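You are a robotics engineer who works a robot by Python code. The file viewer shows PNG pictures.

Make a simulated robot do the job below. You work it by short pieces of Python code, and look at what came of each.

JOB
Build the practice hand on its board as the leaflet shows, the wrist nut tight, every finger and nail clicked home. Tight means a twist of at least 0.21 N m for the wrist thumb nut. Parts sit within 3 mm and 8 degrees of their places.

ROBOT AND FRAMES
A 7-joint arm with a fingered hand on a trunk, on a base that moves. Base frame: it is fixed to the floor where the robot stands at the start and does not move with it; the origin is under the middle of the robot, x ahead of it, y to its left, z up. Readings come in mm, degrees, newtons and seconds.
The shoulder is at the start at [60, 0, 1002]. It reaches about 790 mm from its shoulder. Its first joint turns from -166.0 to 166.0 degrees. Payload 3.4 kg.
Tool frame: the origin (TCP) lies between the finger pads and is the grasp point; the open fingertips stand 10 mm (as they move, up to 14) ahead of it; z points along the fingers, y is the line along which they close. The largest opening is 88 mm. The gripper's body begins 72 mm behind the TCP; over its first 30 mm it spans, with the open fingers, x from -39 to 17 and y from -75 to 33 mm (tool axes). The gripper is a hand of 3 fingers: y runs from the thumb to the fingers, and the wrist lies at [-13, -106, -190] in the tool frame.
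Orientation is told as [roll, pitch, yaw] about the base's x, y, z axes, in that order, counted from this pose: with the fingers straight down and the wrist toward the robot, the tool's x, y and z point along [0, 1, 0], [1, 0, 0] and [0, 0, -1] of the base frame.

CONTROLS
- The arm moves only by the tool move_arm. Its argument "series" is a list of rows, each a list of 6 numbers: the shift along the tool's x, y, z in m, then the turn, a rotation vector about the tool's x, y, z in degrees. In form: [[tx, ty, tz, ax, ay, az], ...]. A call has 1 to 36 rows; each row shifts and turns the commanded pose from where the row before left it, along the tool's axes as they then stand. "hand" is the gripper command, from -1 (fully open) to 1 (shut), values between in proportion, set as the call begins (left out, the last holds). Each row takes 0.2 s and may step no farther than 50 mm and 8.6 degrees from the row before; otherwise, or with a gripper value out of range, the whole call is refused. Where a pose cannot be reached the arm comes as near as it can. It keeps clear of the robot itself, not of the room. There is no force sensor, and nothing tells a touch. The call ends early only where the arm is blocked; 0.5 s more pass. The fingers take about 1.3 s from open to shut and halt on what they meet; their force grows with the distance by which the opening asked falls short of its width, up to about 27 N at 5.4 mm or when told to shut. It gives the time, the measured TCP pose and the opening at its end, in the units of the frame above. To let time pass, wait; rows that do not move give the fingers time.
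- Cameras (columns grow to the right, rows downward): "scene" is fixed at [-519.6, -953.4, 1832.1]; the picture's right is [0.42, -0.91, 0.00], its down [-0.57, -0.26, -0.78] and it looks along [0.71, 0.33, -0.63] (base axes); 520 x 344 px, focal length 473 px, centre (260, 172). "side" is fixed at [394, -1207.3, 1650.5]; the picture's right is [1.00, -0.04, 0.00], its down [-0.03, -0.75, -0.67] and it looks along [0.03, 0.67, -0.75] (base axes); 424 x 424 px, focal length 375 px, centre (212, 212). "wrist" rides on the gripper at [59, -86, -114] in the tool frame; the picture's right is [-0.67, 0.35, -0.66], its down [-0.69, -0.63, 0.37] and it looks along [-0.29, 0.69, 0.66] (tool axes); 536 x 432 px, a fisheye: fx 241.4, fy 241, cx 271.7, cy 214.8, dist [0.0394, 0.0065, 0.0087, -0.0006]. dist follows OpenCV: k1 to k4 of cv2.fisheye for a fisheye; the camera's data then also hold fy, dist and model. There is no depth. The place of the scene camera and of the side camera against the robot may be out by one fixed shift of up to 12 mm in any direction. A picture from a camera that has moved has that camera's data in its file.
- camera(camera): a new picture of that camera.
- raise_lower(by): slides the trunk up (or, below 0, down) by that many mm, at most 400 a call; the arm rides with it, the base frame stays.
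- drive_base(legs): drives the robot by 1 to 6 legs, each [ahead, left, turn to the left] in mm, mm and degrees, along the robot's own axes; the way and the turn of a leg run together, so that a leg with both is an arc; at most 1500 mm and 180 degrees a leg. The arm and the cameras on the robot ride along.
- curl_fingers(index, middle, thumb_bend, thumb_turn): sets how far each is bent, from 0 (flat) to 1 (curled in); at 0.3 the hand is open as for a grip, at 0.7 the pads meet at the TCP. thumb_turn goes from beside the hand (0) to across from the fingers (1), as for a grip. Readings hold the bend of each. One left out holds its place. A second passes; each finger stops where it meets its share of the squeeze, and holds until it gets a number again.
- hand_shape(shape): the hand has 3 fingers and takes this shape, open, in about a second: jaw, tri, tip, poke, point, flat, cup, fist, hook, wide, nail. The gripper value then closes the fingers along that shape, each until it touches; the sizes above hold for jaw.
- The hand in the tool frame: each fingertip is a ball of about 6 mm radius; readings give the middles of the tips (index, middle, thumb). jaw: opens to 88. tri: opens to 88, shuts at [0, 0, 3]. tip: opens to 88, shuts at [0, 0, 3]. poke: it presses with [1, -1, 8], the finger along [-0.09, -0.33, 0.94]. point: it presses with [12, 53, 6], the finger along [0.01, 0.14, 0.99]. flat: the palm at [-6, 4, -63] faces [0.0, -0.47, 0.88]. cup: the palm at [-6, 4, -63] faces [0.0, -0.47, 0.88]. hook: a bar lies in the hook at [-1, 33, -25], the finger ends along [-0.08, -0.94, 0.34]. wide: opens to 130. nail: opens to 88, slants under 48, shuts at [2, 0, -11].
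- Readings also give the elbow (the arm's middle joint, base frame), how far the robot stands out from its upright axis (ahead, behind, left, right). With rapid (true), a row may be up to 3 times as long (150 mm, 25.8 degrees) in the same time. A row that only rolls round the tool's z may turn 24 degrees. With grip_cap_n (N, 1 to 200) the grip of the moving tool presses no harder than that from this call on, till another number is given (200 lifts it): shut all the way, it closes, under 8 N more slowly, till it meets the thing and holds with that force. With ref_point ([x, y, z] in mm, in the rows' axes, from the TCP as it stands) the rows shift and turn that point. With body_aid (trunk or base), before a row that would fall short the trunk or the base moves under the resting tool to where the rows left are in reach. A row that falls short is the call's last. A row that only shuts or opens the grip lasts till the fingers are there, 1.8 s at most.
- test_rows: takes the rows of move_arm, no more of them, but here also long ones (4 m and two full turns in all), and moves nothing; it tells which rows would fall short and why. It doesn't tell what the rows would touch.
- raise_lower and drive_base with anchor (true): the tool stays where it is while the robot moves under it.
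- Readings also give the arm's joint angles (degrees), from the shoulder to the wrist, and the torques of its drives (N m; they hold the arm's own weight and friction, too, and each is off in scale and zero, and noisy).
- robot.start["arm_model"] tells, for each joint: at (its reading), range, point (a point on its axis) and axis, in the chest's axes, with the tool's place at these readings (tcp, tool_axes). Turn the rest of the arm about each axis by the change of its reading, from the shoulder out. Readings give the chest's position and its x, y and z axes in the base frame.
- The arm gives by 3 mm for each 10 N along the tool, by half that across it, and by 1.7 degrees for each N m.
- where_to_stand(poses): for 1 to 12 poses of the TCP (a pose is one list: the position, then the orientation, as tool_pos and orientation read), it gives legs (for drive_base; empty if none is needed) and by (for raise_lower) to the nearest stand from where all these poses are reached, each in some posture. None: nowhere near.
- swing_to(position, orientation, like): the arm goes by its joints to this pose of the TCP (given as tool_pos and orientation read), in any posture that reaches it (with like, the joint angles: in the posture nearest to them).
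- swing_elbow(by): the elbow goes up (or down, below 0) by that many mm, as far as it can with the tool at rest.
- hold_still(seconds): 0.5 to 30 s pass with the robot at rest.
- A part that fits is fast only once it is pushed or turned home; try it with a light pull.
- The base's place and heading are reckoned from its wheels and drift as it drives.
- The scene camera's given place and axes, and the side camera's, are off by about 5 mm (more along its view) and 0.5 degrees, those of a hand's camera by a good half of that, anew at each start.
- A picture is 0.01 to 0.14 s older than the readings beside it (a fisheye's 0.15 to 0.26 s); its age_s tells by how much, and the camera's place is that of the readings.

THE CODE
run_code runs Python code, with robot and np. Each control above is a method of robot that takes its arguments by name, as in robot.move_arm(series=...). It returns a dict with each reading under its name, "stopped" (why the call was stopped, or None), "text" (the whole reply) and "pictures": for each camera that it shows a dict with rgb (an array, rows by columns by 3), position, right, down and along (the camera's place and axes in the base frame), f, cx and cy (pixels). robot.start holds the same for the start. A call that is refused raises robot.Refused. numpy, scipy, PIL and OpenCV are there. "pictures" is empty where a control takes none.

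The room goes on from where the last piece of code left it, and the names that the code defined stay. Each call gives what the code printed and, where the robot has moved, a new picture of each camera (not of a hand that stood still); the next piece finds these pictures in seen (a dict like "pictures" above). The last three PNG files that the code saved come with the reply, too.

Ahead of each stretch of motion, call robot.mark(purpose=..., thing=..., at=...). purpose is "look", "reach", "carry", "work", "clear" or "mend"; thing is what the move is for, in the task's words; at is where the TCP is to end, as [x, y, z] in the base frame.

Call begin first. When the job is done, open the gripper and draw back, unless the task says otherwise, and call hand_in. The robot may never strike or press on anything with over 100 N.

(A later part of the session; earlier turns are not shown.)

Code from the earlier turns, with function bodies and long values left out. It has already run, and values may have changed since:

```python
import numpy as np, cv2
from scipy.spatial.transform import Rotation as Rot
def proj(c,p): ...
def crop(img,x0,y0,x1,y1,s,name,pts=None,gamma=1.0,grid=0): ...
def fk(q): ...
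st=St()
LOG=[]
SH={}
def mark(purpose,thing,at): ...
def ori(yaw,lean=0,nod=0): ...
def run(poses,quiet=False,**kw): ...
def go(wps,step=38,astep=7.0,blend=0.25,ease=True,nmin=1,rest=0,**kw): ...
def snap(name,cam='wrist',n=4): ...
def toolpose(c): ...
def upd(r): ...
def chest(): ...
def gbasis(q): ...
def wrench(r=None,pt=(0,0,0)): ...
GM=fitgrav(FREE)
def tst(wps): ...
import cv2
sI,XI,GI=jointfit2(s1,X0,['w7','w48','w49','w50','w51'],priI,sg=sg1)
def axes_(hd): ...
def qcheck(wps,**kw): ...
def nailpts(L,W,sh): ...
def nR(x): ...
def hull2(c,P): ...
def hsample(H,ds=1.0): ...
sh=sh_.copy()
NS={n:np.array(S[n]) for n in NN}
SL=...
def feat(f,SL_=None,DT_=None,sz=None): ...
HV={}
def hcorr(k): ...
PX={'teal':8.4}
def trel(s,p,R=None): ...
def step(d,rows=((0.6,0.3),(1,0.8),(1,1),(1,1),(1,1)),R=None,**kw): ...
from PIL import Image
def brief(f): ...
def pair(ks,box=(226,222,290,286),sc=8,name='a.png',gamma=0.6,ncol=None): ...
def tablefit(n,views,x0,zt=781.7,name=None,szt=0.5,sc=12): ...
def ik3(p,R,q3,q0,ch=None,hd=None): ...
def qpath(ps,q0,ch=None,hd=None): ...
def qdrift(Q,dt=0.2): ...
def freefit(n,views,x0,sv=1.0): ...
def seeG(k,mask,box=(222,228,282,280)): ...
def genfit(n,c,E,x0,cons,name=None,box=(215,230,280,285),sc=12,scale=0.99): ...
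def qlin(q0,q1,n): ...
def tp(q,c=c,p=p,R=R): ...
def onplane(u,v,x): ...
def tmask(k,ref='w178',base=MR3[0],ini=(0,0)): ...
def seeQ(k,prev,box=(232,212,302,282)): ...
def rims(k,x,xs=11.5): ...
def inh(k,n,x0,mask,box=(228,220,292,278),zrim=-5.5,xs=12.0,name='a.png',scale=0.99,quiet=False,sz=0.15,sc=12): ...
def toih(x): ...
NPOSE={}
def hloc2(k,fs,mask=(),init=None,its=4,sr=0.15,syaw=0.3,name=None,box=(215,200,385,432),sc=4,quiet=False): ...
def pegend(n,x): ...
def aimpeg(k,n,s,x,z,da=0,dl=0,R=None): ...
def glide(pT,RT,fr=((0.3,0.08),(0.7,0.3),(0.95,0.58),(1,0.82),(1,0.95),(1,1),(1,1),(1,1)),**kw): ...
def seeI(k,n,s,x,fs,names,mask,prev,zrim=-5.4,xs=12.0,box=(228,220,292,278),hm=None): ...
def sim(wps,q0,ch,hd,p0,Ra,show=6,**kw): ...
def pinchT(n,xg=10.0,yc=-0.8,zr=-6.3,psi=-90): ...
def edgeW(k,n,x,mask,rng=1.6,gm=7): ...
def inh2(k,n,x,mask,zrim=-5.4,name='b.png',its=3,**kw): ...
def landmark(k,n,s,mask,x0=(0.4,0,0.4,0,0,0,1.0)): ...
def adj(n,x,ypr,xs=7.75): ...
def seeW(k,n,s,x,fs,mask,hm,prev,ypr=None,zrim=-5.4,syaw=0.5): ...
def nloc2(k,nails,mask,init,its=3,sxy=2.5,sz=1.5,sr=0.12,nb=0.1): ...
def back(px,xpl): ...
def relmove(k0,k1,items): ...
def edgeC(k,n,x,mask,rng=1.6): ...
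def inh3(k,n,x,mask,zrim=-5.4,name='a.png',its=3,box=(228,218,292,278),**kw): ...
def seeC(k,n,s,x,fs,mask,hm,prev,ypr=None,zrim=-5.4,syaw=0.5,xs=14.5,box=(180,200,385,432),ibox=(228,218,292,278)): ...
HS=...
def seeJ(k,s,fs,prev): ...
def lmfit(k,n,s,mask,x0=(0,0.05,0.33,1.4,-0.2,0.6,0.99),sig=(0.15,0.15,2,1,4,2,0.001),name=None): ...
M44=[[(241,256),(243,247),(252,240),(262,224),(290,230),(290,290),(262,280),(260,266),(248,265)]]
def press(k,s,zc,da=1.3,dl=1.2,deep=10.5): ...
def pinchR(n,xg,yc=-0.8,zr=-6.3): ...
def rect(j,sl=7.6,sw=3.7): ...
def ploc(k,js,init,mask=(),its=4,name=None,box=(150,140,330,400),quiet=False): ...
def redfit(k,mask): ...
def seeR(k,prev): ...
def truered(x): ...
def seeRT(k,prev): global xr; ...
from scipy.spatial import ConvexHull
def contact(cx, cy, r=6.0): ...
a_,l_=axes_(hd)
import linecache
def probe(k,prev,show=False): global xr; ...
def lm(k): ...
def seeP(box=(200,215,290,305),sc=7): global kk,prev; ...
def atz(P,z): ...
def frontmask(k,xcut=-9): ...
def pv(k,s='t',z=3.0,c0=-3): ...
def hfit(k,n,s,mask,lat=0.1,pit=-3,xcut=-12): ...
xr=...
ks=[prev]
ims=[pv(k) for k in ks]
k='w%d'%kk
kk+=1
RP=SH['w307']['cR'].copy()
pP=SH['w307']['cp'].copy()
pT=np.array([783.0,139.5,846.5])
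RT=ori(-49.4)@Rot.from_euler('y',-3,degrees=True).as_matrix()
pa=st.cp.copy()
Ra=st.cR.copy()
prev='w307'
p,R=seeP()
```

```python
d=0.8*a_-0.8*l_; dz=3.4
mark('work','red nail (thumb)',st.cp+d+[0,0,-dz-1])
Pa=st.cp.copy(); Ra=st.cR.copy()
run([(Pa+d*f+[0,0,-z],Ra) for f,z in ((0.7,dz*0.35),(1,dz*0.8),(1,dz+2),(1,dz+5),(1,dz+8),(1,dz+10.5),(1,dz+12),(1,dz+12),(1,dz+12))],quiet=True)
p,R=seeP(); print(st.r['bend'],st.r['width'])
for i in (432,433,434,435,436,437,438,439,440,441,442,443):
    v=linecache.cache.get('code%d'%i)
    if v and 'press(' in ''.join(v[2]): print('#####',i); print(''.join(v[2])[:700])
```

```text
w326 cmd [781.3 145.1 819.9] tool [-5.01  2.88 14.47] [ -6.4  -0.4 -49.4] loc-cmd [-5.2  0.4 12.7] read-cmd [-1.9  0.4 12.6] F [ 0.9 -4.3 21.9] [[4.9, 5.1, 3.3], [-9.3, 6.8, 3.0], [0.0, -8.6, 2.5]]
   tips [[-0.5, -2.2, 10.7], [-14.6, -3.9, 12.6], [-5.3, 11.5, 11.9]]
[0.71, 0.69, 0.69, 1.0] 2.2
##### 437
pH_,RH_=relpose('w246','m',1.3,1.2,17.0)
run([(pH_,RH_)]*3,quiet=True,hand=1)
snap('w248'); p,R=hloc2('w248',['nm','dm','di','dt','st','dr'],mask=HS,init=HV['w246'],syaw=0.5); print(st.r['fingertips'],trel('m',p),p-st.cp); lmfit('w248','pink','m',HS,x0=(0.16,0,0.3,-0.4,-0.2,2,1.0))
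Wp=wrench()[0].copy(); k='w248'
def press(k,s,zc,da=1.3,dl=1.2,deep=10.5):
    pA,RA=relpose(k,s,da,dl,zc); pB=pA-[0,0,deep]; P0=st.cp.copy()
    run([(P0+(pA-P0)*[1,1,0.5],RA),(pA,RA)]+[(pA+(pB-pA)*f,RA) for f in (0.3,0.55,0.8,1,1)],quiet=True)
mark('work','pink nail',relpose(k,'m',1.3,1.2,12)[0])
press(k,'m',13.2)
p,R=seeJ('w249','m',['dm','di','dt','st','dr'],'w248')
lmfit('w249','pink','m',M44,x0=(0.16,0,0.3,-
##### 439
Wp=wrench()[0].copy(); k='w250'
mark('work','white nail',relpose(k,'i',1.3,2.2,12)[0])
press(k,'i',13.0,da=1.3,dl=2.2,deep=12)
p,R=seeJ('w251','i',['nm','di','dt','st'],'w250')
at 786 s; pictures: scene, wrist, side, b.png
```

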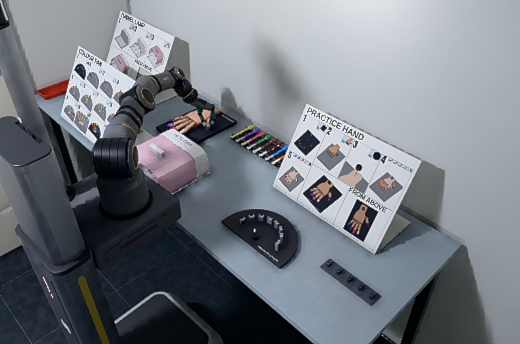

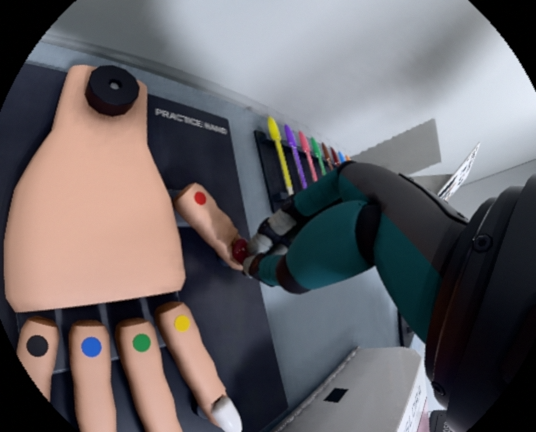

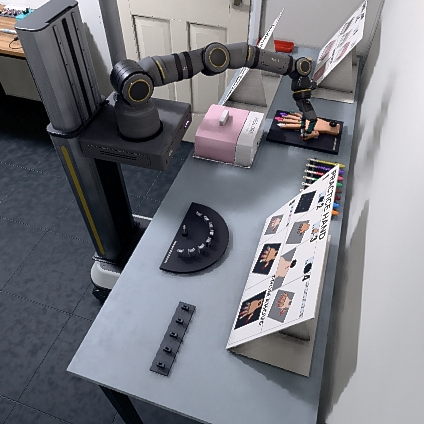

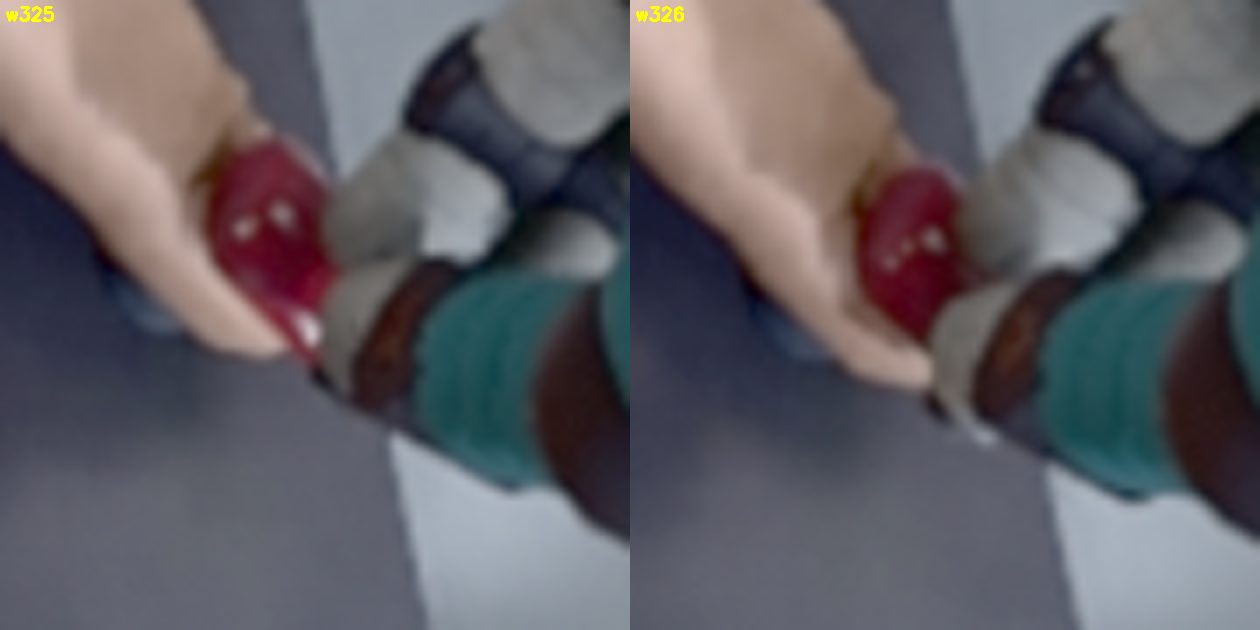

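```python
def contactN(n,cx,cy,r=6.0):
    B=nailpts(*NS[n],sh); H=ConvexHull(B); P=[]
    for s_ in H.simplices:
        a,b,c=B[s_]
        for u in np.linspace(0,1,5):
            for v in np.linspace(0,1-u,5): P.append(a+u*(b-a)+v*(c-a))
    P=np.array(P); d2=(P[:,0]-cx)**2+(P[:,1]-cy)**2; m=d2<r*r
    return (P[m,2]+np.sqrt(r*r-d2[m])).max() if m.any() else -99
for k,s,n in (('w147','l','teal'),('w148','l','teal'),('w149','l','teal'),('w150','l','teal'),('w244','r','purple'),('w249','m','pink'),('w251','i','white'),('w278','t','red'),('w308','t','red'),('w326','t','red')):
    try:
        p_,R_=toolpose(hcorr(k)); r=SH[k].get('r')
        if r is None:
            r=min(LOG,key=lambda r:np.linalg.norm(np.array(r['tool_pos'])-np.array(SH[k].get('given',{}).get('tool_pos',[0,0,0]))) if False else 0)
            print(k,'no r',SH[k].keys()); continue
        out=[]
        for t_ in r['fingertips']:
            q=trel(s,p_+R_@np.array(t_)); out.append((q.round(1).tolist(),'gap',round(q[2]-contactN(n,7.75-q[0],q[1]),1)))
        print(k,n,r['time_s'],'F',wrench(r)[0].round(1),'tool',trel(s,p_),r['width']); 
        for o_ in out: print('    ',o_)
    except Exception as e: print(k,'err',e)
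for r in LOG:
    if 432<r['time_s']<446: print(r['time_s'],r['tool_pos'],r['fingertips'],r['width'],wrench(r)[0].round(1))
```

```text
w147 teal 433.2 F [ 1.4  1.4 -0.1] tool [-1.82 -0.34 12.53] 20.1
     ([-6.5, 12.1, 9.2], 'gap', np.float64(108.2))
     ([6.4, 15.7, 9.3], 'gap', np.float64(108.3))
     ([-1.8, -19.2, 9.8], 'gap', np.float64(108.8))
w148 teal 435.7 F [ 1.3 -0.2 11.9] tool [-2.    1.05  7.3 ] 5.1
     ([-7.1, 7.3, 4.0], 'gap', np.float64(-3.0))
     ([7.4, 8.3, 3.1], 'gap', np.float64(-2.4))
     ([-1.9, -6.3, 5.6], 'gap', np.float64(-2.2))
w149 teal 437.2 F [-2.9 -2.2 18.5] tool [-1.86  1.39  6.52] 4.4
     ([-7.0, 7.6, 3.3], 'gap', np.float64(-3.5))
     ([7.3, 8.0, 3.4], 'gap', np.float64(-2.6))
     ([-1.4, -8.3, 4.6], 'gap', np.float64(-2.0))
w150 teal 439.4 F [ 1.4 -1.2  1.9] tool [-2.2   0.94  9.12] 3.5
     ([-7.0, 6.0, 6.1], 'gap', np.float64(-1.6))
     ([6.7, 7.1, 6.4], 'gap', np.float64(-0.5))
     ([-2.8, -7.4, 6.6], 'gap', np.float64(-0.6))
w244 purple 632.4 F [-0.8 -3.9 18. ] tool [-2.63  1.2  12.52] 0.2
     ([-7.5, -1.3, 9.8], 'gap', np.float64(0.1))
     ([7.3, 0.0, 11.7], 'gap', np.float64(2.7))
     ([-0.7, 2.2, 12.5], 'gap', np.float64(2.9))
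w249 pink 638.1 F [-0.1 -0.9 16.2] tool [ 1.2   2.39 12.67] 0.0
     ([-4.0, -0.9, 11.6], 'gap', np.float64(1.1))
     ([10.0, 4.5, 11.1], 'gap', np.float64(4.4))
     ([2.3, 4.7, 12.9], 'gap', np.float64(3.0))
w251 white 642.2 F [-1.9  0.6 21.9] tool [ 0.72  2.35 12.31] 0.0
     ([-3.0, -1.4, 11.6], 'gap', np.float64(1.4))
     ([9.5, 4.5, 10.9], 'gap', np.float64(3.8))
     ([1.8, 4.6, 12.5], 'gap', np.float64(3.0))
w278 red 702.3 F [-1.5 -3.9 20. ] tool [-5.15 -4.59 11.78] 0.3
     ([-0.2, 2.0, 11.5], 'gap', np.float64(0.4))
     ([-15.4, -7.7, 7.8], 'gap', np.float64(-0.8))
     ([-8.4, -6.1, 11.6], 'gap', np.float64(1.6))
w308 red 753.9 F [-0.6 -2.9 13.5] tool [-5.75  3.32 14.53] 2.6
     ([-1.7, -1.9, 11.3], 'gap', np.float64(0.2))
     ([-14.9, -4.1, 13.1], 'gap', np.float64(3.1))
     ([-6.5, 11.1, 11.9], 'gap', np.float64(4.6))
w326 red 786.0 F [ 0.9 -4.3 21.9] tool [-5.01  2.88 14.47] 2.2
     ([-0.5, -2.2, 10.7], 'gap', np.float64(-0.3))
     ([-14.6, -3.9, 12.6], 'gap', np.float64(2.4))
     ([-5.3, 11.5, 11.9], 'gap', np.float64(5.0))
433.2 [770.0, 28.6, 830.7] [[4.7, 12.4, 3.3], [-8.2, 16.1, 3.2], [-0.1, -18.9, 2.8]] 20.1 [ 1.4  1.4 -0.1]
435.7 [771.8, 30.3, 824.0] [[5.1, 6.2, 3.3], [-9.4, 7.2, 4.3], [-0.1, -7.4, 1.6]] 5.1 [ 1.3 -0.2 11.9]
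437.2 [772.1, 29.4, 823.9] [[5.1, 6.2, 3.3], [-9.2, 6.5, 3.3], [-0.4, -9.7, 1.8]] 4.4 [-2.9 -2.2 18.5]
439.4 [770.4, 30.7, 825.7] [[4.8, 5.1, 3.0], [-8.9, 6.1, 2.8], [0.6, -8.4, 2.5]] 3.5 [ 1.4 -1.2  1.9]
440.7 [771.2, 29.4, 839.9] [[4.7, 16.1, 3.1], [-9.5, 16.8, 2.9], [0.2, -17.1, 2.2]] 22.2 [-1.4 -1.2  0.7]
at 786 s; pictures: none, as the robot has not moved
```

```python
def cop(r,r0):
    q=np.array(r['joint angles'])
    def res(r): 
        q=np.array(r['joint angles']); return np.array(r['joint torques'])-np.hstack([gbasis(q),np.eye(7)])@GM
    d=res(r)-(res(r0) if r0 is not None else 0); w=1/np.array([.25,.3,.2,.15,.06,.06,.04]); best=[]
    for x in np.arange(-25,25.1,0.5):
        a,b,pts,ax=fk(q); a=a+b@np.array([x,r['fingertips'][0][1],8.0]); J=np.cross(ax,(a-pts)/1000)
        F=np.linalg.lstsq(J*w[:,None],-d*w,rcond=None)[0]; best.append((np.sum(((J@F+d)*w)**2),x,np.linalg.norm(F)))
    best=np.array(best); i=best[:,0].argmin(); ok=best[best[:,0]<best[i,0]+1,1]
    return 'x=%.1f (%.1f..%.1f) F=%.1f chi2=%.1f'%(best[i,1],ok.min(),ok.max(),best[i,2],best[i,0])
for k,k0 in (('w149','w147'),('w244','w243'),('w249','w248'),('w251','w250'),('w277','w276'),('w278','w276'),('w308','w307'),('w326','w325')):
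    print(k,cop(SH[k]['r'],None),'|',cop(SH[k]['r'],SH[k0]['r']))
ims=[]
for k in ('w149','w244','w249','w251'):
    im=(255*(SH[k]['rgb'][205:305,205:305]/255.)**0.6).astype(np.uint8); im=cv2.resize(im,None,fx=5,fy=5,interpolation=cv2.INTER_CUBIC); cv2.putText(im,k,(5,20),0,0.7,(255,255,0),2); ims.append(im)
Image.fromarray(np.vstack([np.hstack(ims[:2]),np.hstack(ims[2:])])).save('a.png')
print(np.round(sI,1))
```

```text
w149 x=-3.5 (-7.0..0.5) F=18.7 chi2=3.1 | x=-2.5 (-6.5..1.0) F=18.3 chi2=13.0
w244 x=2.5 (-2.5..7.0) F=18.3 chi2=6.5 | x=1.0 (-3.5..5.5) F=19.1 chi2=1.5
w249 x=9.0 (4.5..13.5) F=16.3 chi2=1.3 | x=9.5 (4.5..14.0) F=16.6 chi2=0.5
w251 x=4.0 (1.5..7.0) F=21.2 chi2=23.5 | x=0.5 (-2.5..3.5) F=21.6 chi2=42.6
w277 x=11.5 (7.0..16.0) F=16.4 chi2=4.5 | x=16.5 (12.0..20.5) F=16.9 chi2=7.3
w278 x=6.5 (3.5..10.0) F=20.8 chi2=4.8 | x=10.5 (7.0..14.0) F=21.3 chi2=1.7
w308 x=11.0 (6.5..15.5) F=14.0 chi2=2.0 | x=14.5 (10.0..19.0) F=14.0 chi2=3.1
w326 x=10.0 (7.0..12.5) F=22.5 chi2=14.5 | x=10.0 (7.5..12.5) F=22.7 chi2=15.6
[58.7 15.7  9.8  8.8  6.2  6.7  5.  10.7 10.7  8.3  8.6  5.8  4.   4.1]
at 786 s; pictures: a.png
```

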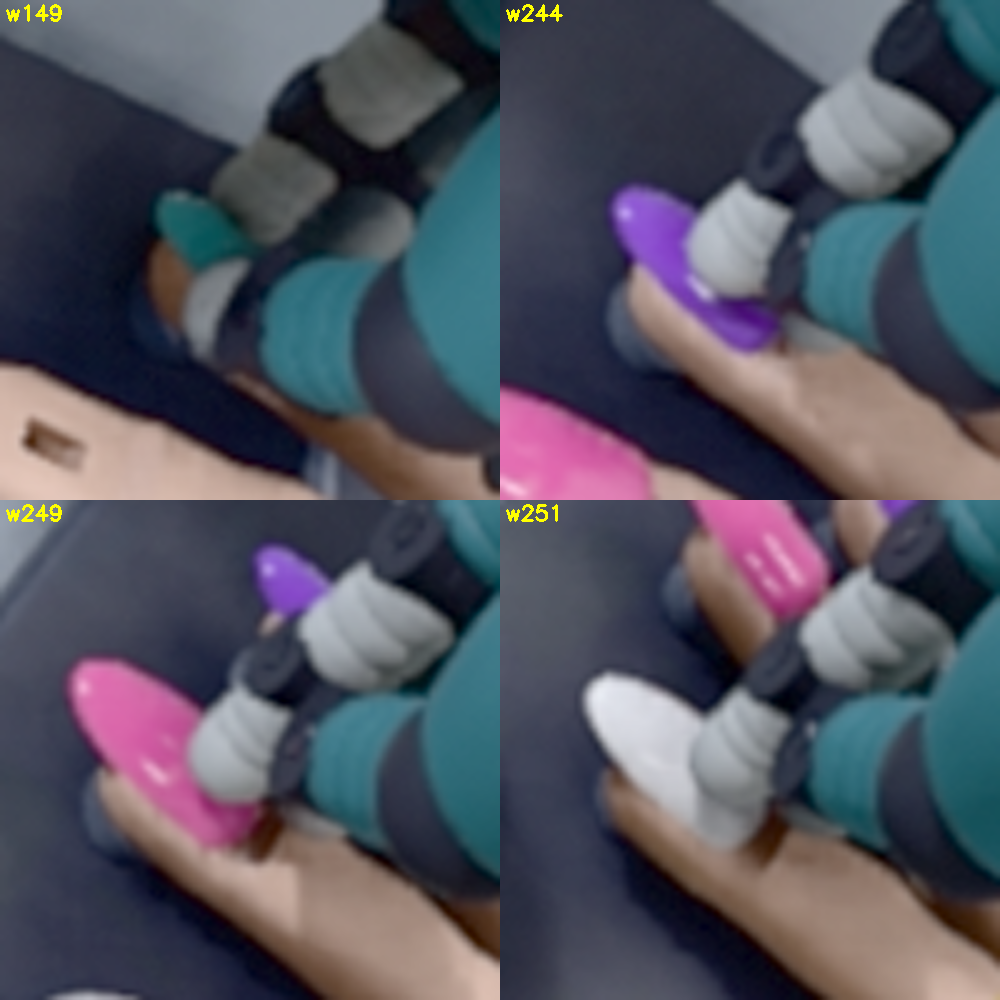

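```python
TI=np.array([4.8,5.8,3.3])
def RPs(psi,t=11): return ori(psi)@Rot.from_euler('y',-t,degrees=True).as_matrix()
def tipat(s,h,R_,da=-1.0,dl=0.0):
    o,hd=SL[s]; a,l=axes_(hd); return o+da*a+dl*l+[0,0,h]-R_@TI
off=np.array([6.0,-1.5,-1.5])
ch,hd0=chest(); print(ch,hd0)
for psi in (70,85):
    Rw=RPs(psi); R85=RPs(85)
    wp=[(st.cp+[0,0,30],st.cR.copy()),(np.array([765,150,872.]),RPs(-10,8)),(np.array([722,178,866.]),RPs(45,10)),(tipat('i',19,Rw)+off,Rw),(tipat('i',30,Rw)+off+[0,20,0],Rw),(tipat('r',19,R85)+off,R85),(tipat('l',19,R85)+off,R85)]
    ps,Q=sim(wp,st.q,ch,hd0,st.cp,st.cR,show=4,step=25,astep=7)
    print(qcheck(wp,step=25,astep=7)[0])
tst(wp)
```

```text
[ 208.86 -112.94 1083.55] 0.947491880236887
1 [781. 145. 830.] [ -7.   0. -49.] [-45.  83. -33.  28.  -5.  76.  88.] 0.0
5 [771. 148. 864.] [ -8.   0. -25.] [-55.  62. -32.  65. -12.  48.  71.] 0.0
9 [755. 157. 871.] [-8. -0.  3.] [-55.  50. -27.  84. -20.  24.  53.] 0.0
13 [733. 171. 868.] [-9. -0. 31.] [-42.  42. -11.  95. -29.   8.  30.] 0.0
17 [710. 180. 852.] [-11.  -0.  59.] [-10.  44.  24.  99. -42.   4.   2.] 0.0
21 [707. 252. 841.] [-11.   0.  83.] [  1.  67.  52.  80. -46.  23. -32.] 0.0
23 [725. 276. 840.] [-11.   0.  85.] [ -3.  73.  55.  68. -45.  29. -38.] 0.0
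max step [ 8.7  7.1  9.5 11.2  3.8  8.5  9. ]
min clearance 37 ('cam', 'lamp') at [701.0, 228.0, 844.0] | end 51 ('cam', 'lamp') ik err 0.0 q [ -3.  73.  55.  68. -45.  29. -38.] elbow [ 522.  -66. 1139.]
1 [781. 145. 830.] [ -7.   0. -49.] [-45.  83. -33.  28.  -5.  76.  88.] 0.0
5 [771. 148. 864.] [ -8.   0. -25.] [-55.  62. -32.  65. -12.  48.  71.] 0.0
9 [755. 157. 871.] [-8. -0.  3.] [-55.  50. -27.  84. -20.  24.  53.] 0.0
13 [733. 171. 868.] [-10.  -0.  31.] [-42.  42. -11.  95. -29.   8.  30.] 0.0
17 [715. 180. 857.] [-10.  -0.  59.] [ -7.  45.  27.  97. -41.   6.  -1.] 0.0
21 [702. 203. 846.] [-11.  -0.  85.] [ 12.  64.  55.  90. -46.  22. -37.] 0.0
25 [725. 276. 840.] [-11.   0.  85.] [ -3.  73.  55.  68. -46.  29. -38.] 0.0
25 [725. 276. 840.] [-11.   0.  85.] [ -3.  73.  55.  68. -46.  29. -38.] 0.0
max step [ 9.7  6.5 10.7 11.2  3.3  8.5 10.6]
min clearance 36 ('cam', 'lamp') at [705.0, 184.0, 844.0] | end 51 ('cam', 'lamp') ik err 0.0 q [ -3.  73.  55.  68. -46.  29. -38.] elbow [ 522.  -66. 1139.]
every row is in reach
at 786 s; pictures: scene, wrist, side
```

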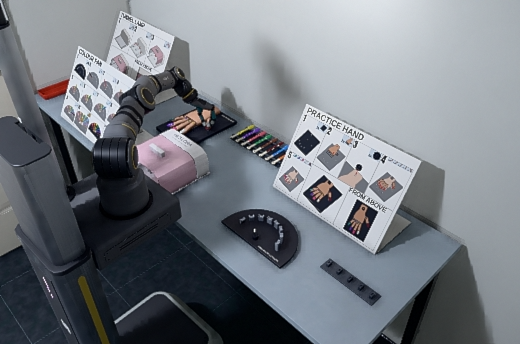

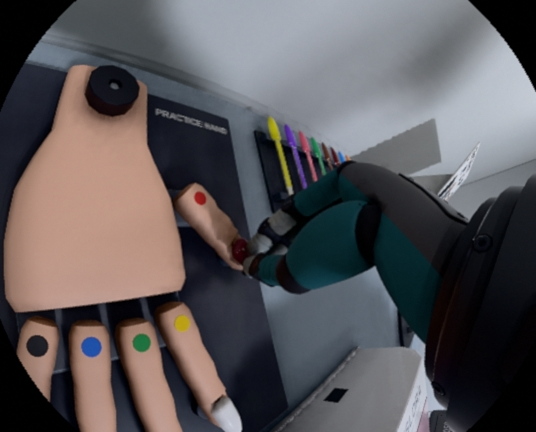

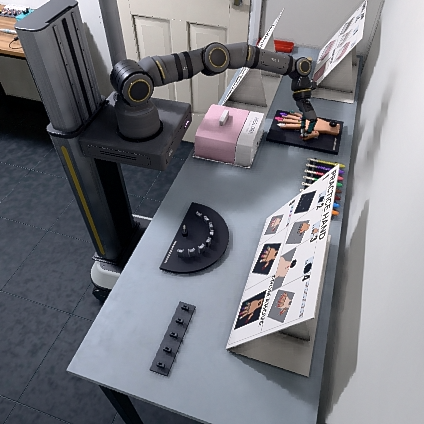

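```python
Rw=RPs(75); pW=tipat('i',20,Rw)+off
mark('clear','red nail (thumb)',st.cp+[0,0,28])
run([(st.cp+[0,0,z],st.cR) for z in (5,12,20)],quiet=True)
mark('reach','white nail (index)',pW)
wp=[(st.cp+[-2,1,16],st.cR.copy()),(np.array([765,150,870.]),RPs(-10,8)),(np.array([724,177,866.]),RPs(45,10)),(pW,Rw)]
print(qcheck(wp,step=25,astep=7.5)[0])
go(wp,step=25,astep=7.5,quiet=True,rest=3)
k='w%d'%kk; kk+=1; snap(k); prev=k
print(st.r['stopped'],st.q,st.r['fingertips'],st.r['width'],(st.p-st.cp).round(1),wrench()[0].round(1))
print(HS,M44,NPOSE.keys(),HV['w251'],HV['w326'])
HV[k]=HV['w326'].copy(); c=hcorr(k)
pts=np.vstack([np.asarray(proj(c,feat(f)[0])) for f in ('di','dm','dr','dt')]+[hsample(hull2(c,NPOSE[s][1]),2)[0] for s in NPOSE])
crop(SH[k]['rgb']*1.0,150,110,400,432,3,'a.png',gamma=0.7,pts=pts,grid=20)
```

```text
min clearance 32 ('cam', 'lamp') at [701.0, 182.0, 841.0] | end 32 ('cam', 'lamp') ik err 0.0 q [ 10.  56.  46.  97. -48.  12. -21.] elbow [ 501. -120. 1211.]
None [  9.3  54.8  45.9  97.8 -46.9  11.7 -21.9] [[4.6, 7.5, 2.8], [-9.3, 6.8, 3.0], [0.1, -7.5, 3.3]] 2.0 [-2.5 -1.   2.2] [-1.8 -1.5  2.1]
[[(240, 270), (241, 246), (252, 234), (262, 224), (330, 170), (420, 200), (420, 300), (372, 268), (345, 280), (316, 288), (300, 291), (280, 284), (262, 280), (250, 278)]] [[(241, 256), (243, 247), (252, 240), (262, 224), (290, 230), (290, 290), (262, 280), (260, 266), (248, 265)]] dict_keys(['m', 'r', 'i', 'l']) [-1.67 -0.67 -0.34  0.04  0.04 -0.18] [-4.1   1.13  0.63 -0.06 -0.08  0.03]
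at 792 s; pictures: scene, wrist, side, a.png
```

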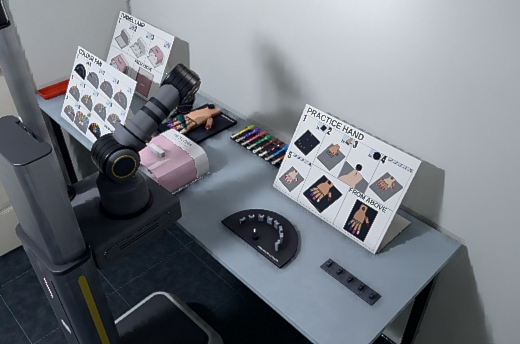

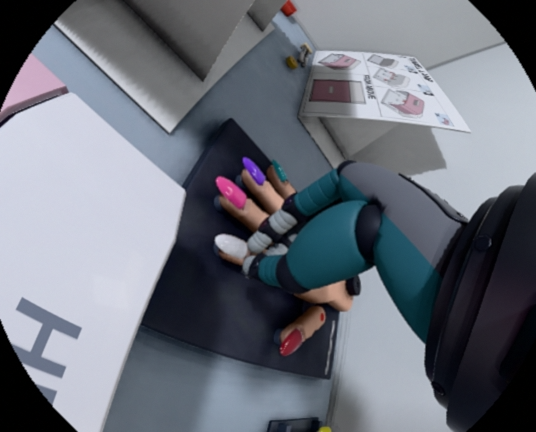

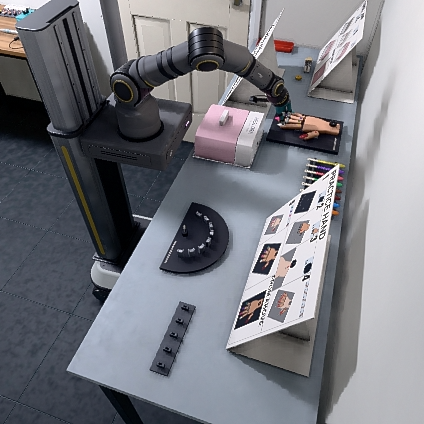

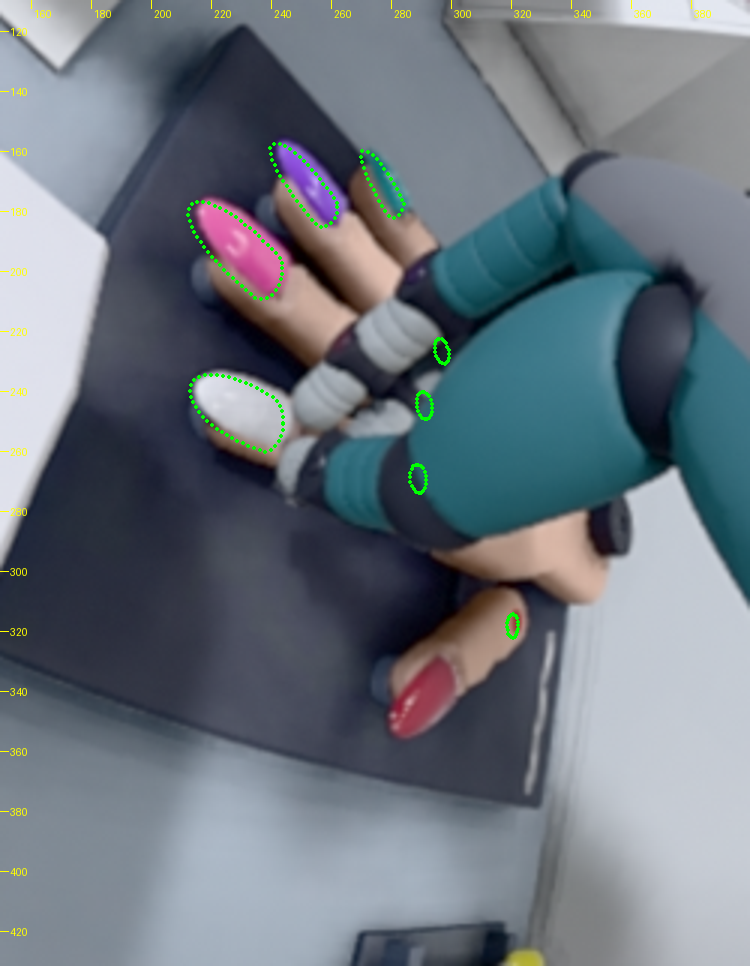

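```python
o,hd=SL['t']; B=nailpts(*NS['red'],sh)
NPOSE['t']=('red',(B*0.99-[PX['red'],0,0])@nR([0,0,0,hd+180+1.2,-3,-2]).T+o+0.4*a_+0.1*l_)
MH=[[(240,270),(243,255),(246,240),(262,222),(292,190),(340,160),(420,200),(420,300),(372,268),(345,280),(316,290),(300,294),(280,286),(262,282),(245,280)]]
def seeQ(s,fs,mask=MH,new=True,init=None):
    global kk,prev
    if new: k='w%d'%kk; kk+=1; snap(k)
    else: k=prev
    p,R=hloc2(k,fs,mask=mask,init=HV[prev] if init is None else init,syaw=0.5,name='c.png',box=(170,130,360,400),sc=3)
    print(k,'cmd',st.cp.round(1),'loc-cmd',(p-st.cp).round(1),'read-cmd',(st.p-st.cp).round(1),'F',wrench()[0].round(1),st.r['fingertips'],st.r['width'])
    print('   tips',[trel(s,p+R@np.array(t_)).round(1).tolist() for t_ in st.r['fingertips']])
    if new: pair([prev,k],box=(200,205,300,305),sc=6,name='b.png',gamma=0.6)
    prev=k; return p,R
p,R=seeQ('i',['ni','nm','nr','nl','nt','dt'],new=False,init=HV['w326']+[-1,-1.5,0,0,0,0])
p,R=seeQ('i',['ni','nm','nr','nl','nt','dt'],new=True)
```

```text
hloc w327 [-5.33  0.02 -0.25 -0.39 -0.27 -0.25] rms 1.22 sd [0.14 0.13 0.18 0.08 0.09 0.07] tool [694.53 182.13 842.07] [-11.51   0.37  74.87] [33, 48, 38, 28, 39, 20]
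w327 cmd [701.5 181.9 840.7] loc-cmd [-6.9  0.2  1.3] read-cmd [-2.5 -1.   2.2] F [-1.8 -1.5  2.1] [[4.6, 7.5, 2.8], [-9.3, 6.8, 3.0], [0.1, -7.5, 3.3]] 2.0
   tips [[-1.3, 0.3, 20.3], [10.7, -6.2, 22.9], [-3.8, -15.1, 20.8]]
hloc w328 [-5.33  0.02 -0.25 -0.39 -0.27 -0.26] rms 1.2 sd [0.14 0.13 0.18 0.08 0.09 0.07] tool [694.53 182.13 842.07] [-11.51   0.37  74.86] [33, 48, 38, 28, 39, 20]
w328 cmd [701.5 181.9 840.7] loc-cmd [-7.   0.2  1.3] read-cmd [-2.5 -1.   2.2] F [-1.8 -1.5  2.1] [[4.6, 7.5, 2.8], [-9.3, 6.8, 3.0], [0.1, -7.5, 3.3]] 2.0
   tips [[-1.3, 0.3, 20.3], [10.7, -6.2, 22.9], [-3.8, -15.1, 20.8]]
at 792 s; pictures: c.png, b.png
```

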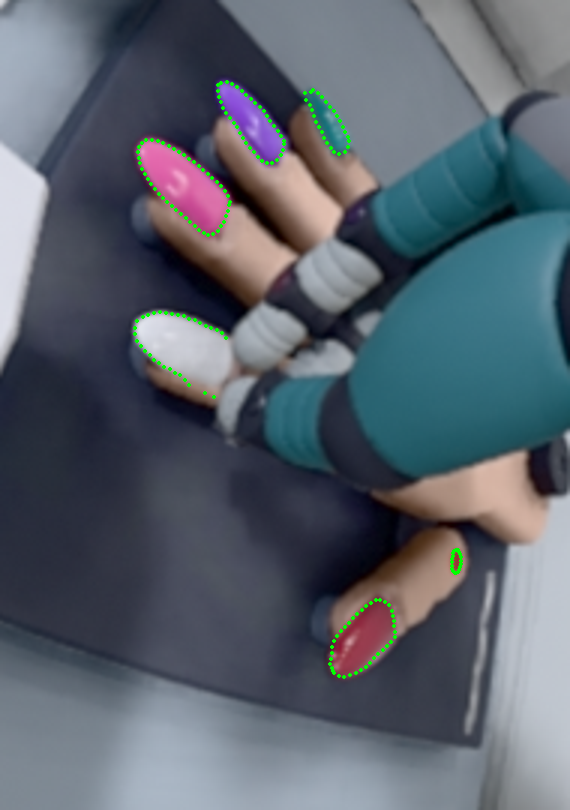

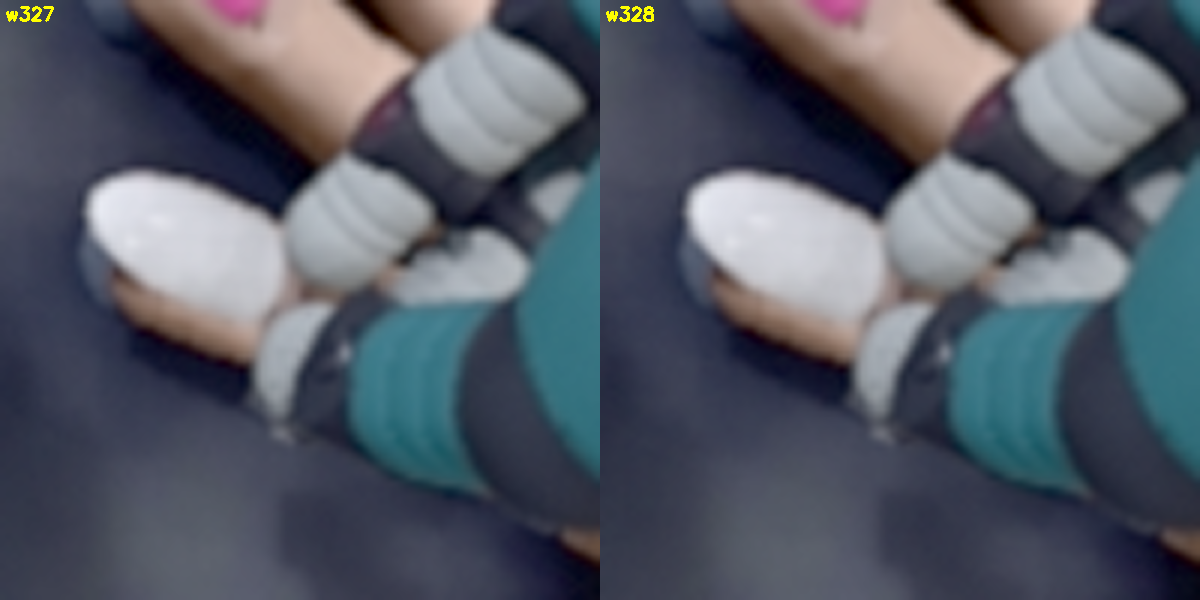

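```python
def pressat(s,label,p,R,hc=11.3,deep=9.0,da=-1.0,dl=-0.6):
    o,hd=SL[s]; a,l=axes_(hd); ti=trel(s,p+R@TI); d=(da-ti[0])*a+(dl-ti[1])*l; dz=ti[2]-hc
    assert np.linalg.norm(d)<4 and 1<dz<12,(d,dz)
    mark('work',label,st.cp+d+[0,0,-dz-1]); Pa=st.cp.copy(); Ra=st.cR.copy()
    run([(Pa+d*f+[0,0,-z],Ra) for f,z in ((0.7,dz*0.3),(1,dz*0.7),(1,dz),(1,dz+deep*0.3),(1,dz+deep*0.62),(1,dz+deep*0.88),(1,dz+deep),(1,dz+deep),(1,dz+deep))],quiet=True)
Wp=wrench()[0].copy()
pressat('i','white nail (index)',p,R)
p,R=seeQ('i',['nm','nr','nl','nt','dt']); print((wrench()[0]-Wp).round(1),cop(st.r,None))
```

```text
hloc w329 [-5.04  0.83  0.47 -0.18 -0.21 -0.24] rms 1.07 sd [0.15 0.18 0.18 0.08 0.1  0.1 ] tool [694.44 186.1  832.61] [-11.45  -0.52  74.79] [50, 39, 29, 40, 20]
w329 cmd [702.5 182.7 823.2] loc-cmd [-8.1  3.4  9.4] read-cmd [-2.9  2.4  8.9] F [ 0.2  2.1 17.2] [[4.6, 3.8, 2.8], [-9.3, 6.8, 3.0], [0.1, -7.5, 3.3]] 1.5
   tips [[-2.2, 1.0, 10.9], [11.4, -2.3, 13.5], [-3.1, -11.2, 11.2]]
[ 1.9  3.6 15.1] x=11.5 (9.0..14.0) F=17.1 chi2=19.9
at 794 s; pictures: scene, wrist, side, c.png, b.png
```

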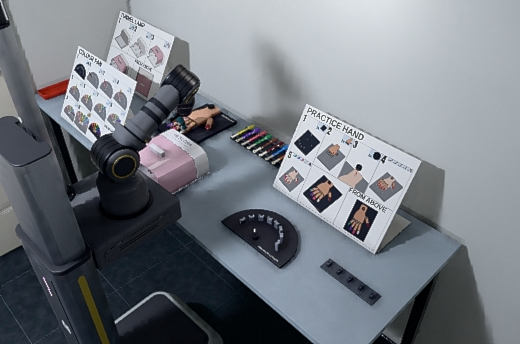

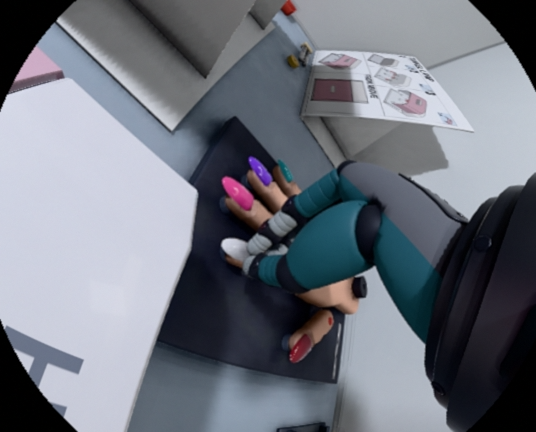

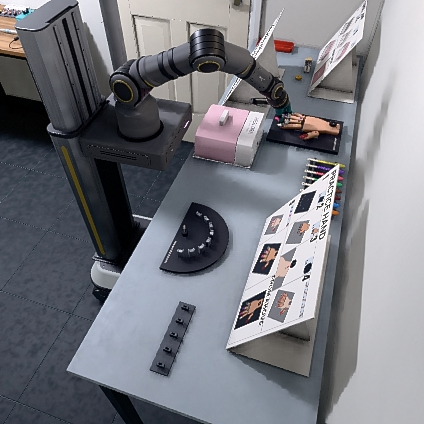

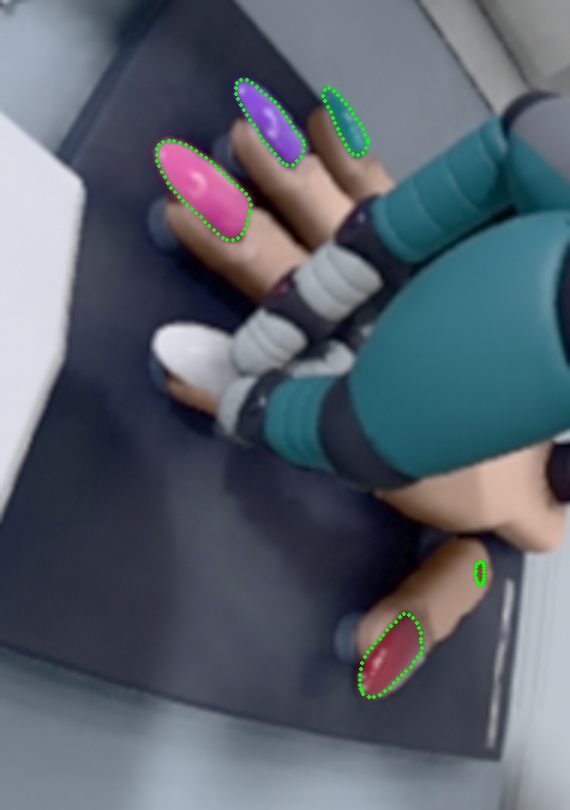

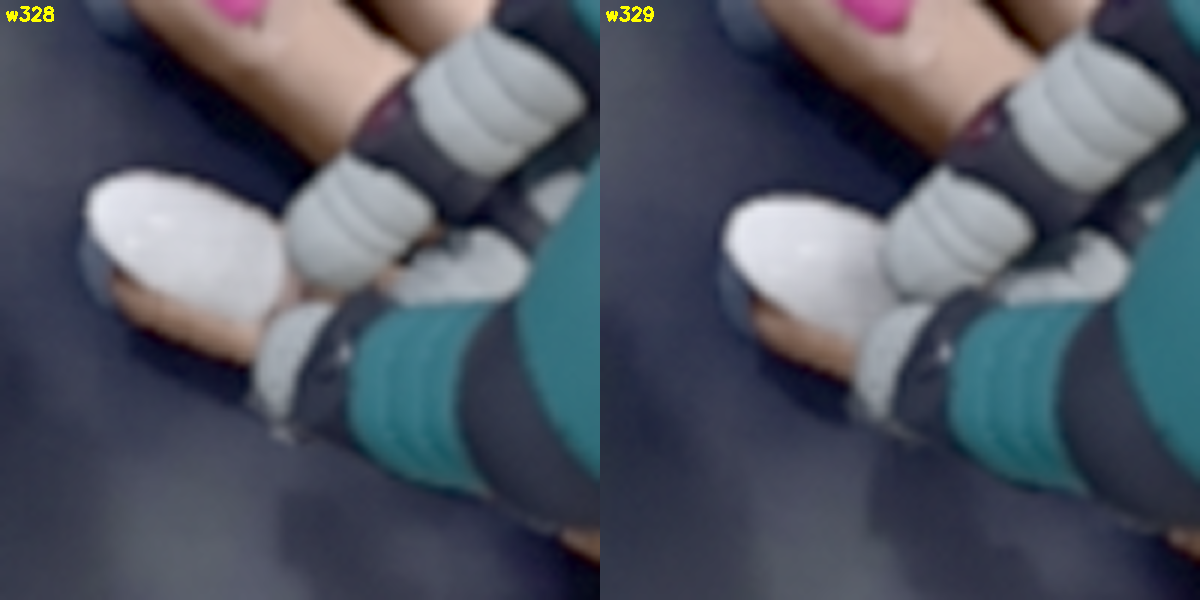

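```python
off=np.array([6.9,-0.4,-1.3]); R85=RPs(85); pR=tipat('r',19,R85)+off
mark('clear','white nail (index)',st.cp+[0,0,18])
run([(st.cp+[0,0,z],st.cR) for z in (5,12,18)],quiet=True)
mark('reach','purple nail (ring)',pR)
wp=[((st.cp*0.8+pR*0.2)*[1,1,0]+[0,0,847],RPs(77)),((st.cp*0.2+pR*0.8)*[1,1,0]+[0,0,846],RPs(84)),(pR,R85)]
print(qcheck(wp,step=20)[0])
go(wp,step=20,quiet=True,rest=3)
p,R=seeQ('r',['ni','nm','nl','nt','dt'],init=HV['w328']); print(st.q)
```

```text
min clearance 34 ('cam', 'lamp') at [702.0, 189.0, 843.0] | end 36 ('cam', 'lamp') ik err 0.0 q [  3.  67.  53.  82. -47.  23. -33.] elbow [ 519.  -91. 1167.]
hloc w330 [-3.99  0.83 -0.82 -0.09 -0.19  0.05] rms 0.89 sd [0.15 0.08 0.21 0.15 0.08 0.05] tool [692.65 252.33 840.03] [-11.23   0.04  84.9 ] [47, 61, 0, 1, 20]
w330 cmd [700.3 250.8 839.9] loc-cmd [-7.7  1.6  0.1] read-cmd [-4.7  1.2  0.8] F [0.4 0.7 0.2] [[5.7, 6.8, 3.4], [-9.3, 6.8, 3.0], [0.1, -7.5, 3.3]] 1.9
   tips [[-3.0, 1.9, 17.5], [11.6, 3.6, 20.8], [4.2, -11.7, 18.7]]
[  2.6  65.9  52.6  83.5 -46.8  21.7 -32.4]
at 797 s; pictures: scene, wrist, side, c.png, b.png
```

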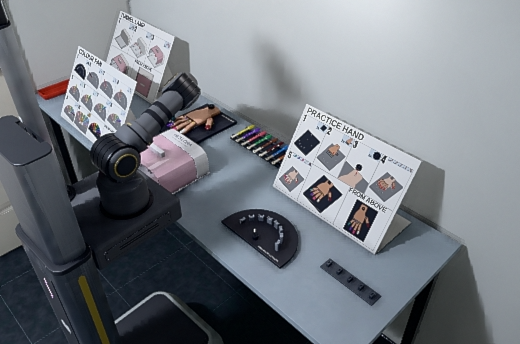

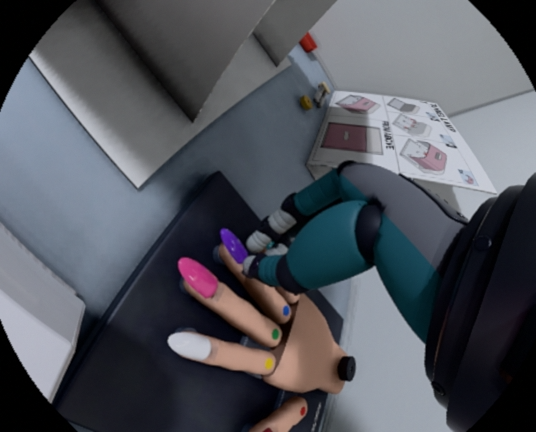

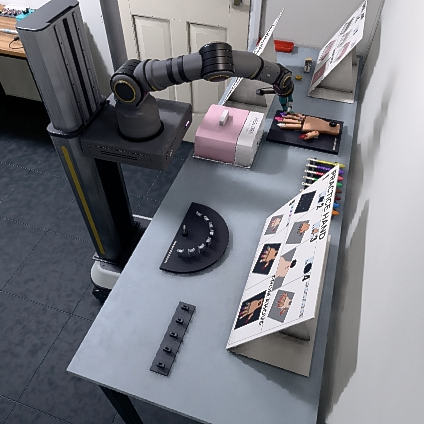

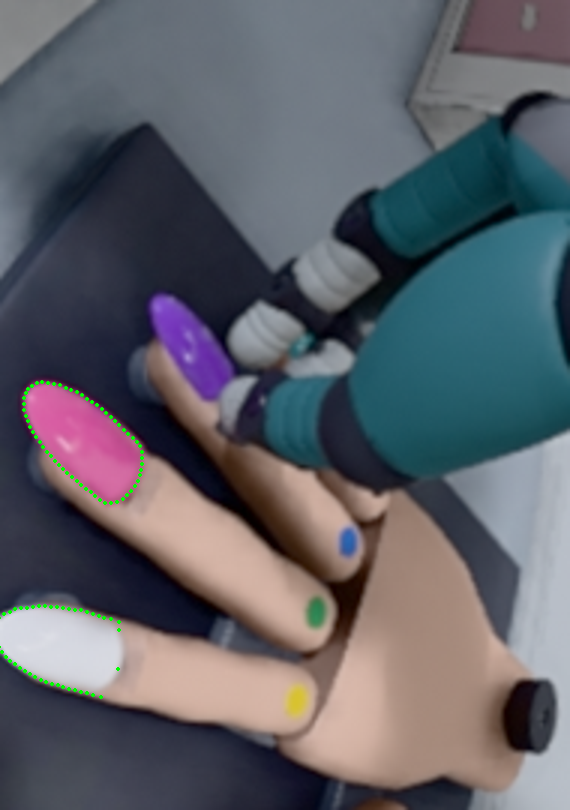

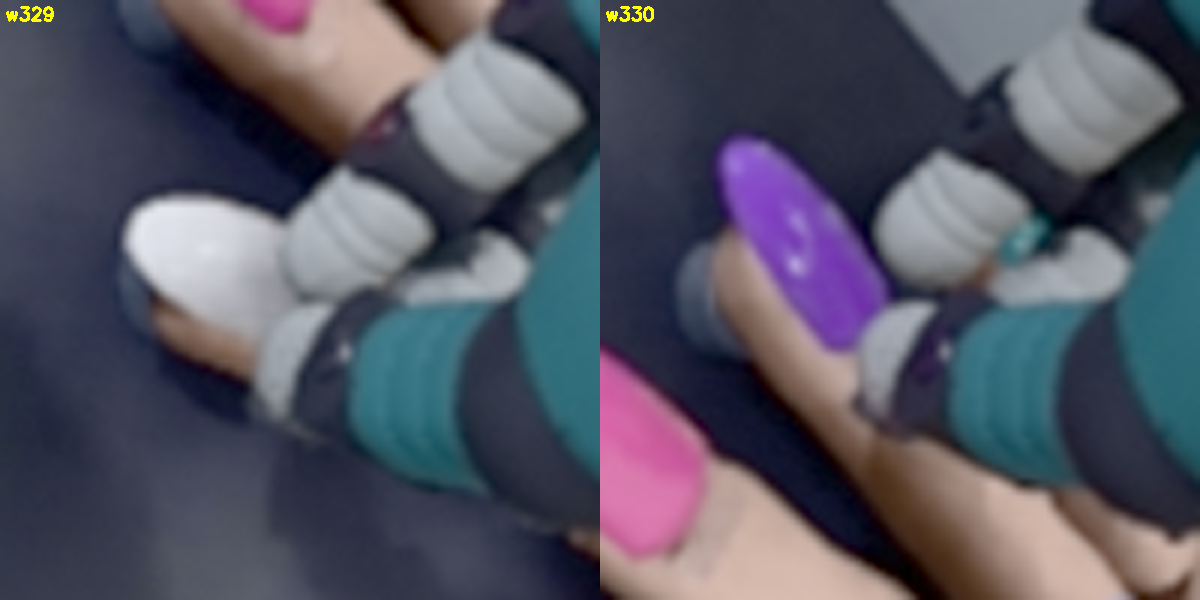

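```python
FS=['ni','nm','dt','di','dm','dr']
p,R=seeQ('r',FS,new=False)
Wp=wrench()[0].copy()
pressat('r','purple nail (ring)',p,R,hc=10.5,deep=10.0,da=-1.5,dl=-0.7)
p,R=seeQ('r',FS); print((wrench()[0]-Wp).round(1),cop(st.r,None))
```

```text
hloc w330 [-4.14  0.78 -0.65 -0.04 -0.17  0.08] rms 0.86 sd [0.13 0.06 0.17 0.1  0.08 0.04] tool [692.5  252.28 840.2 ] [-11.2   -0.01  84.93] [46, 61, 20, 20, 20, 20]
w330 cmd [700.3 250.8 839.9] loc-cmd [-7.8  1.5  0.3] read-cmd [-4.7  1.2  0.8] F [0.4 0.7 0.2] [[5.7, 6.8, 3.4], [-9.3, 6.8, 3.0], [0.1, -7.5, 3.3]] 1.9
   tips [[-3.1, 1.8, 17.7], [11.4, 3.5, 21.0], [4.0, -11.8, 18.9]]
hloc w331 [-3.64  0.76 -2.12  0.02 -0.15 -0.08] rms 0.79 sd [0.13 0.06 0.15 0.09 0.07 0.04] tool [692.09 252.93 832.87] [-11.24  -0.8   84.92] [46, 63, 20, 20, 20, 20]
w331 cmd [700.6 249.1 822.4] loc-cmd [-8.5  3.9 10.4] read-cmd [-4.9  2.8 12.4] F [-3.1  4.1 17.3] [[3.5, 4.9, 2.8], [-9.3, 6.8, 3.0], [0.1, -7.5, 3.3]] 1.3
   tips [[-1.4, 0.8, 11.4], [10.9, 4.1, 13.8], [3.5, -11.2, 11.4]]
[-3.6  3.3 17.1] x=13.5 (11.0..16.0) F=17.7 chi2=7.2
at 799 s; pictures: scene, wrist, side, c.png, b.png
```

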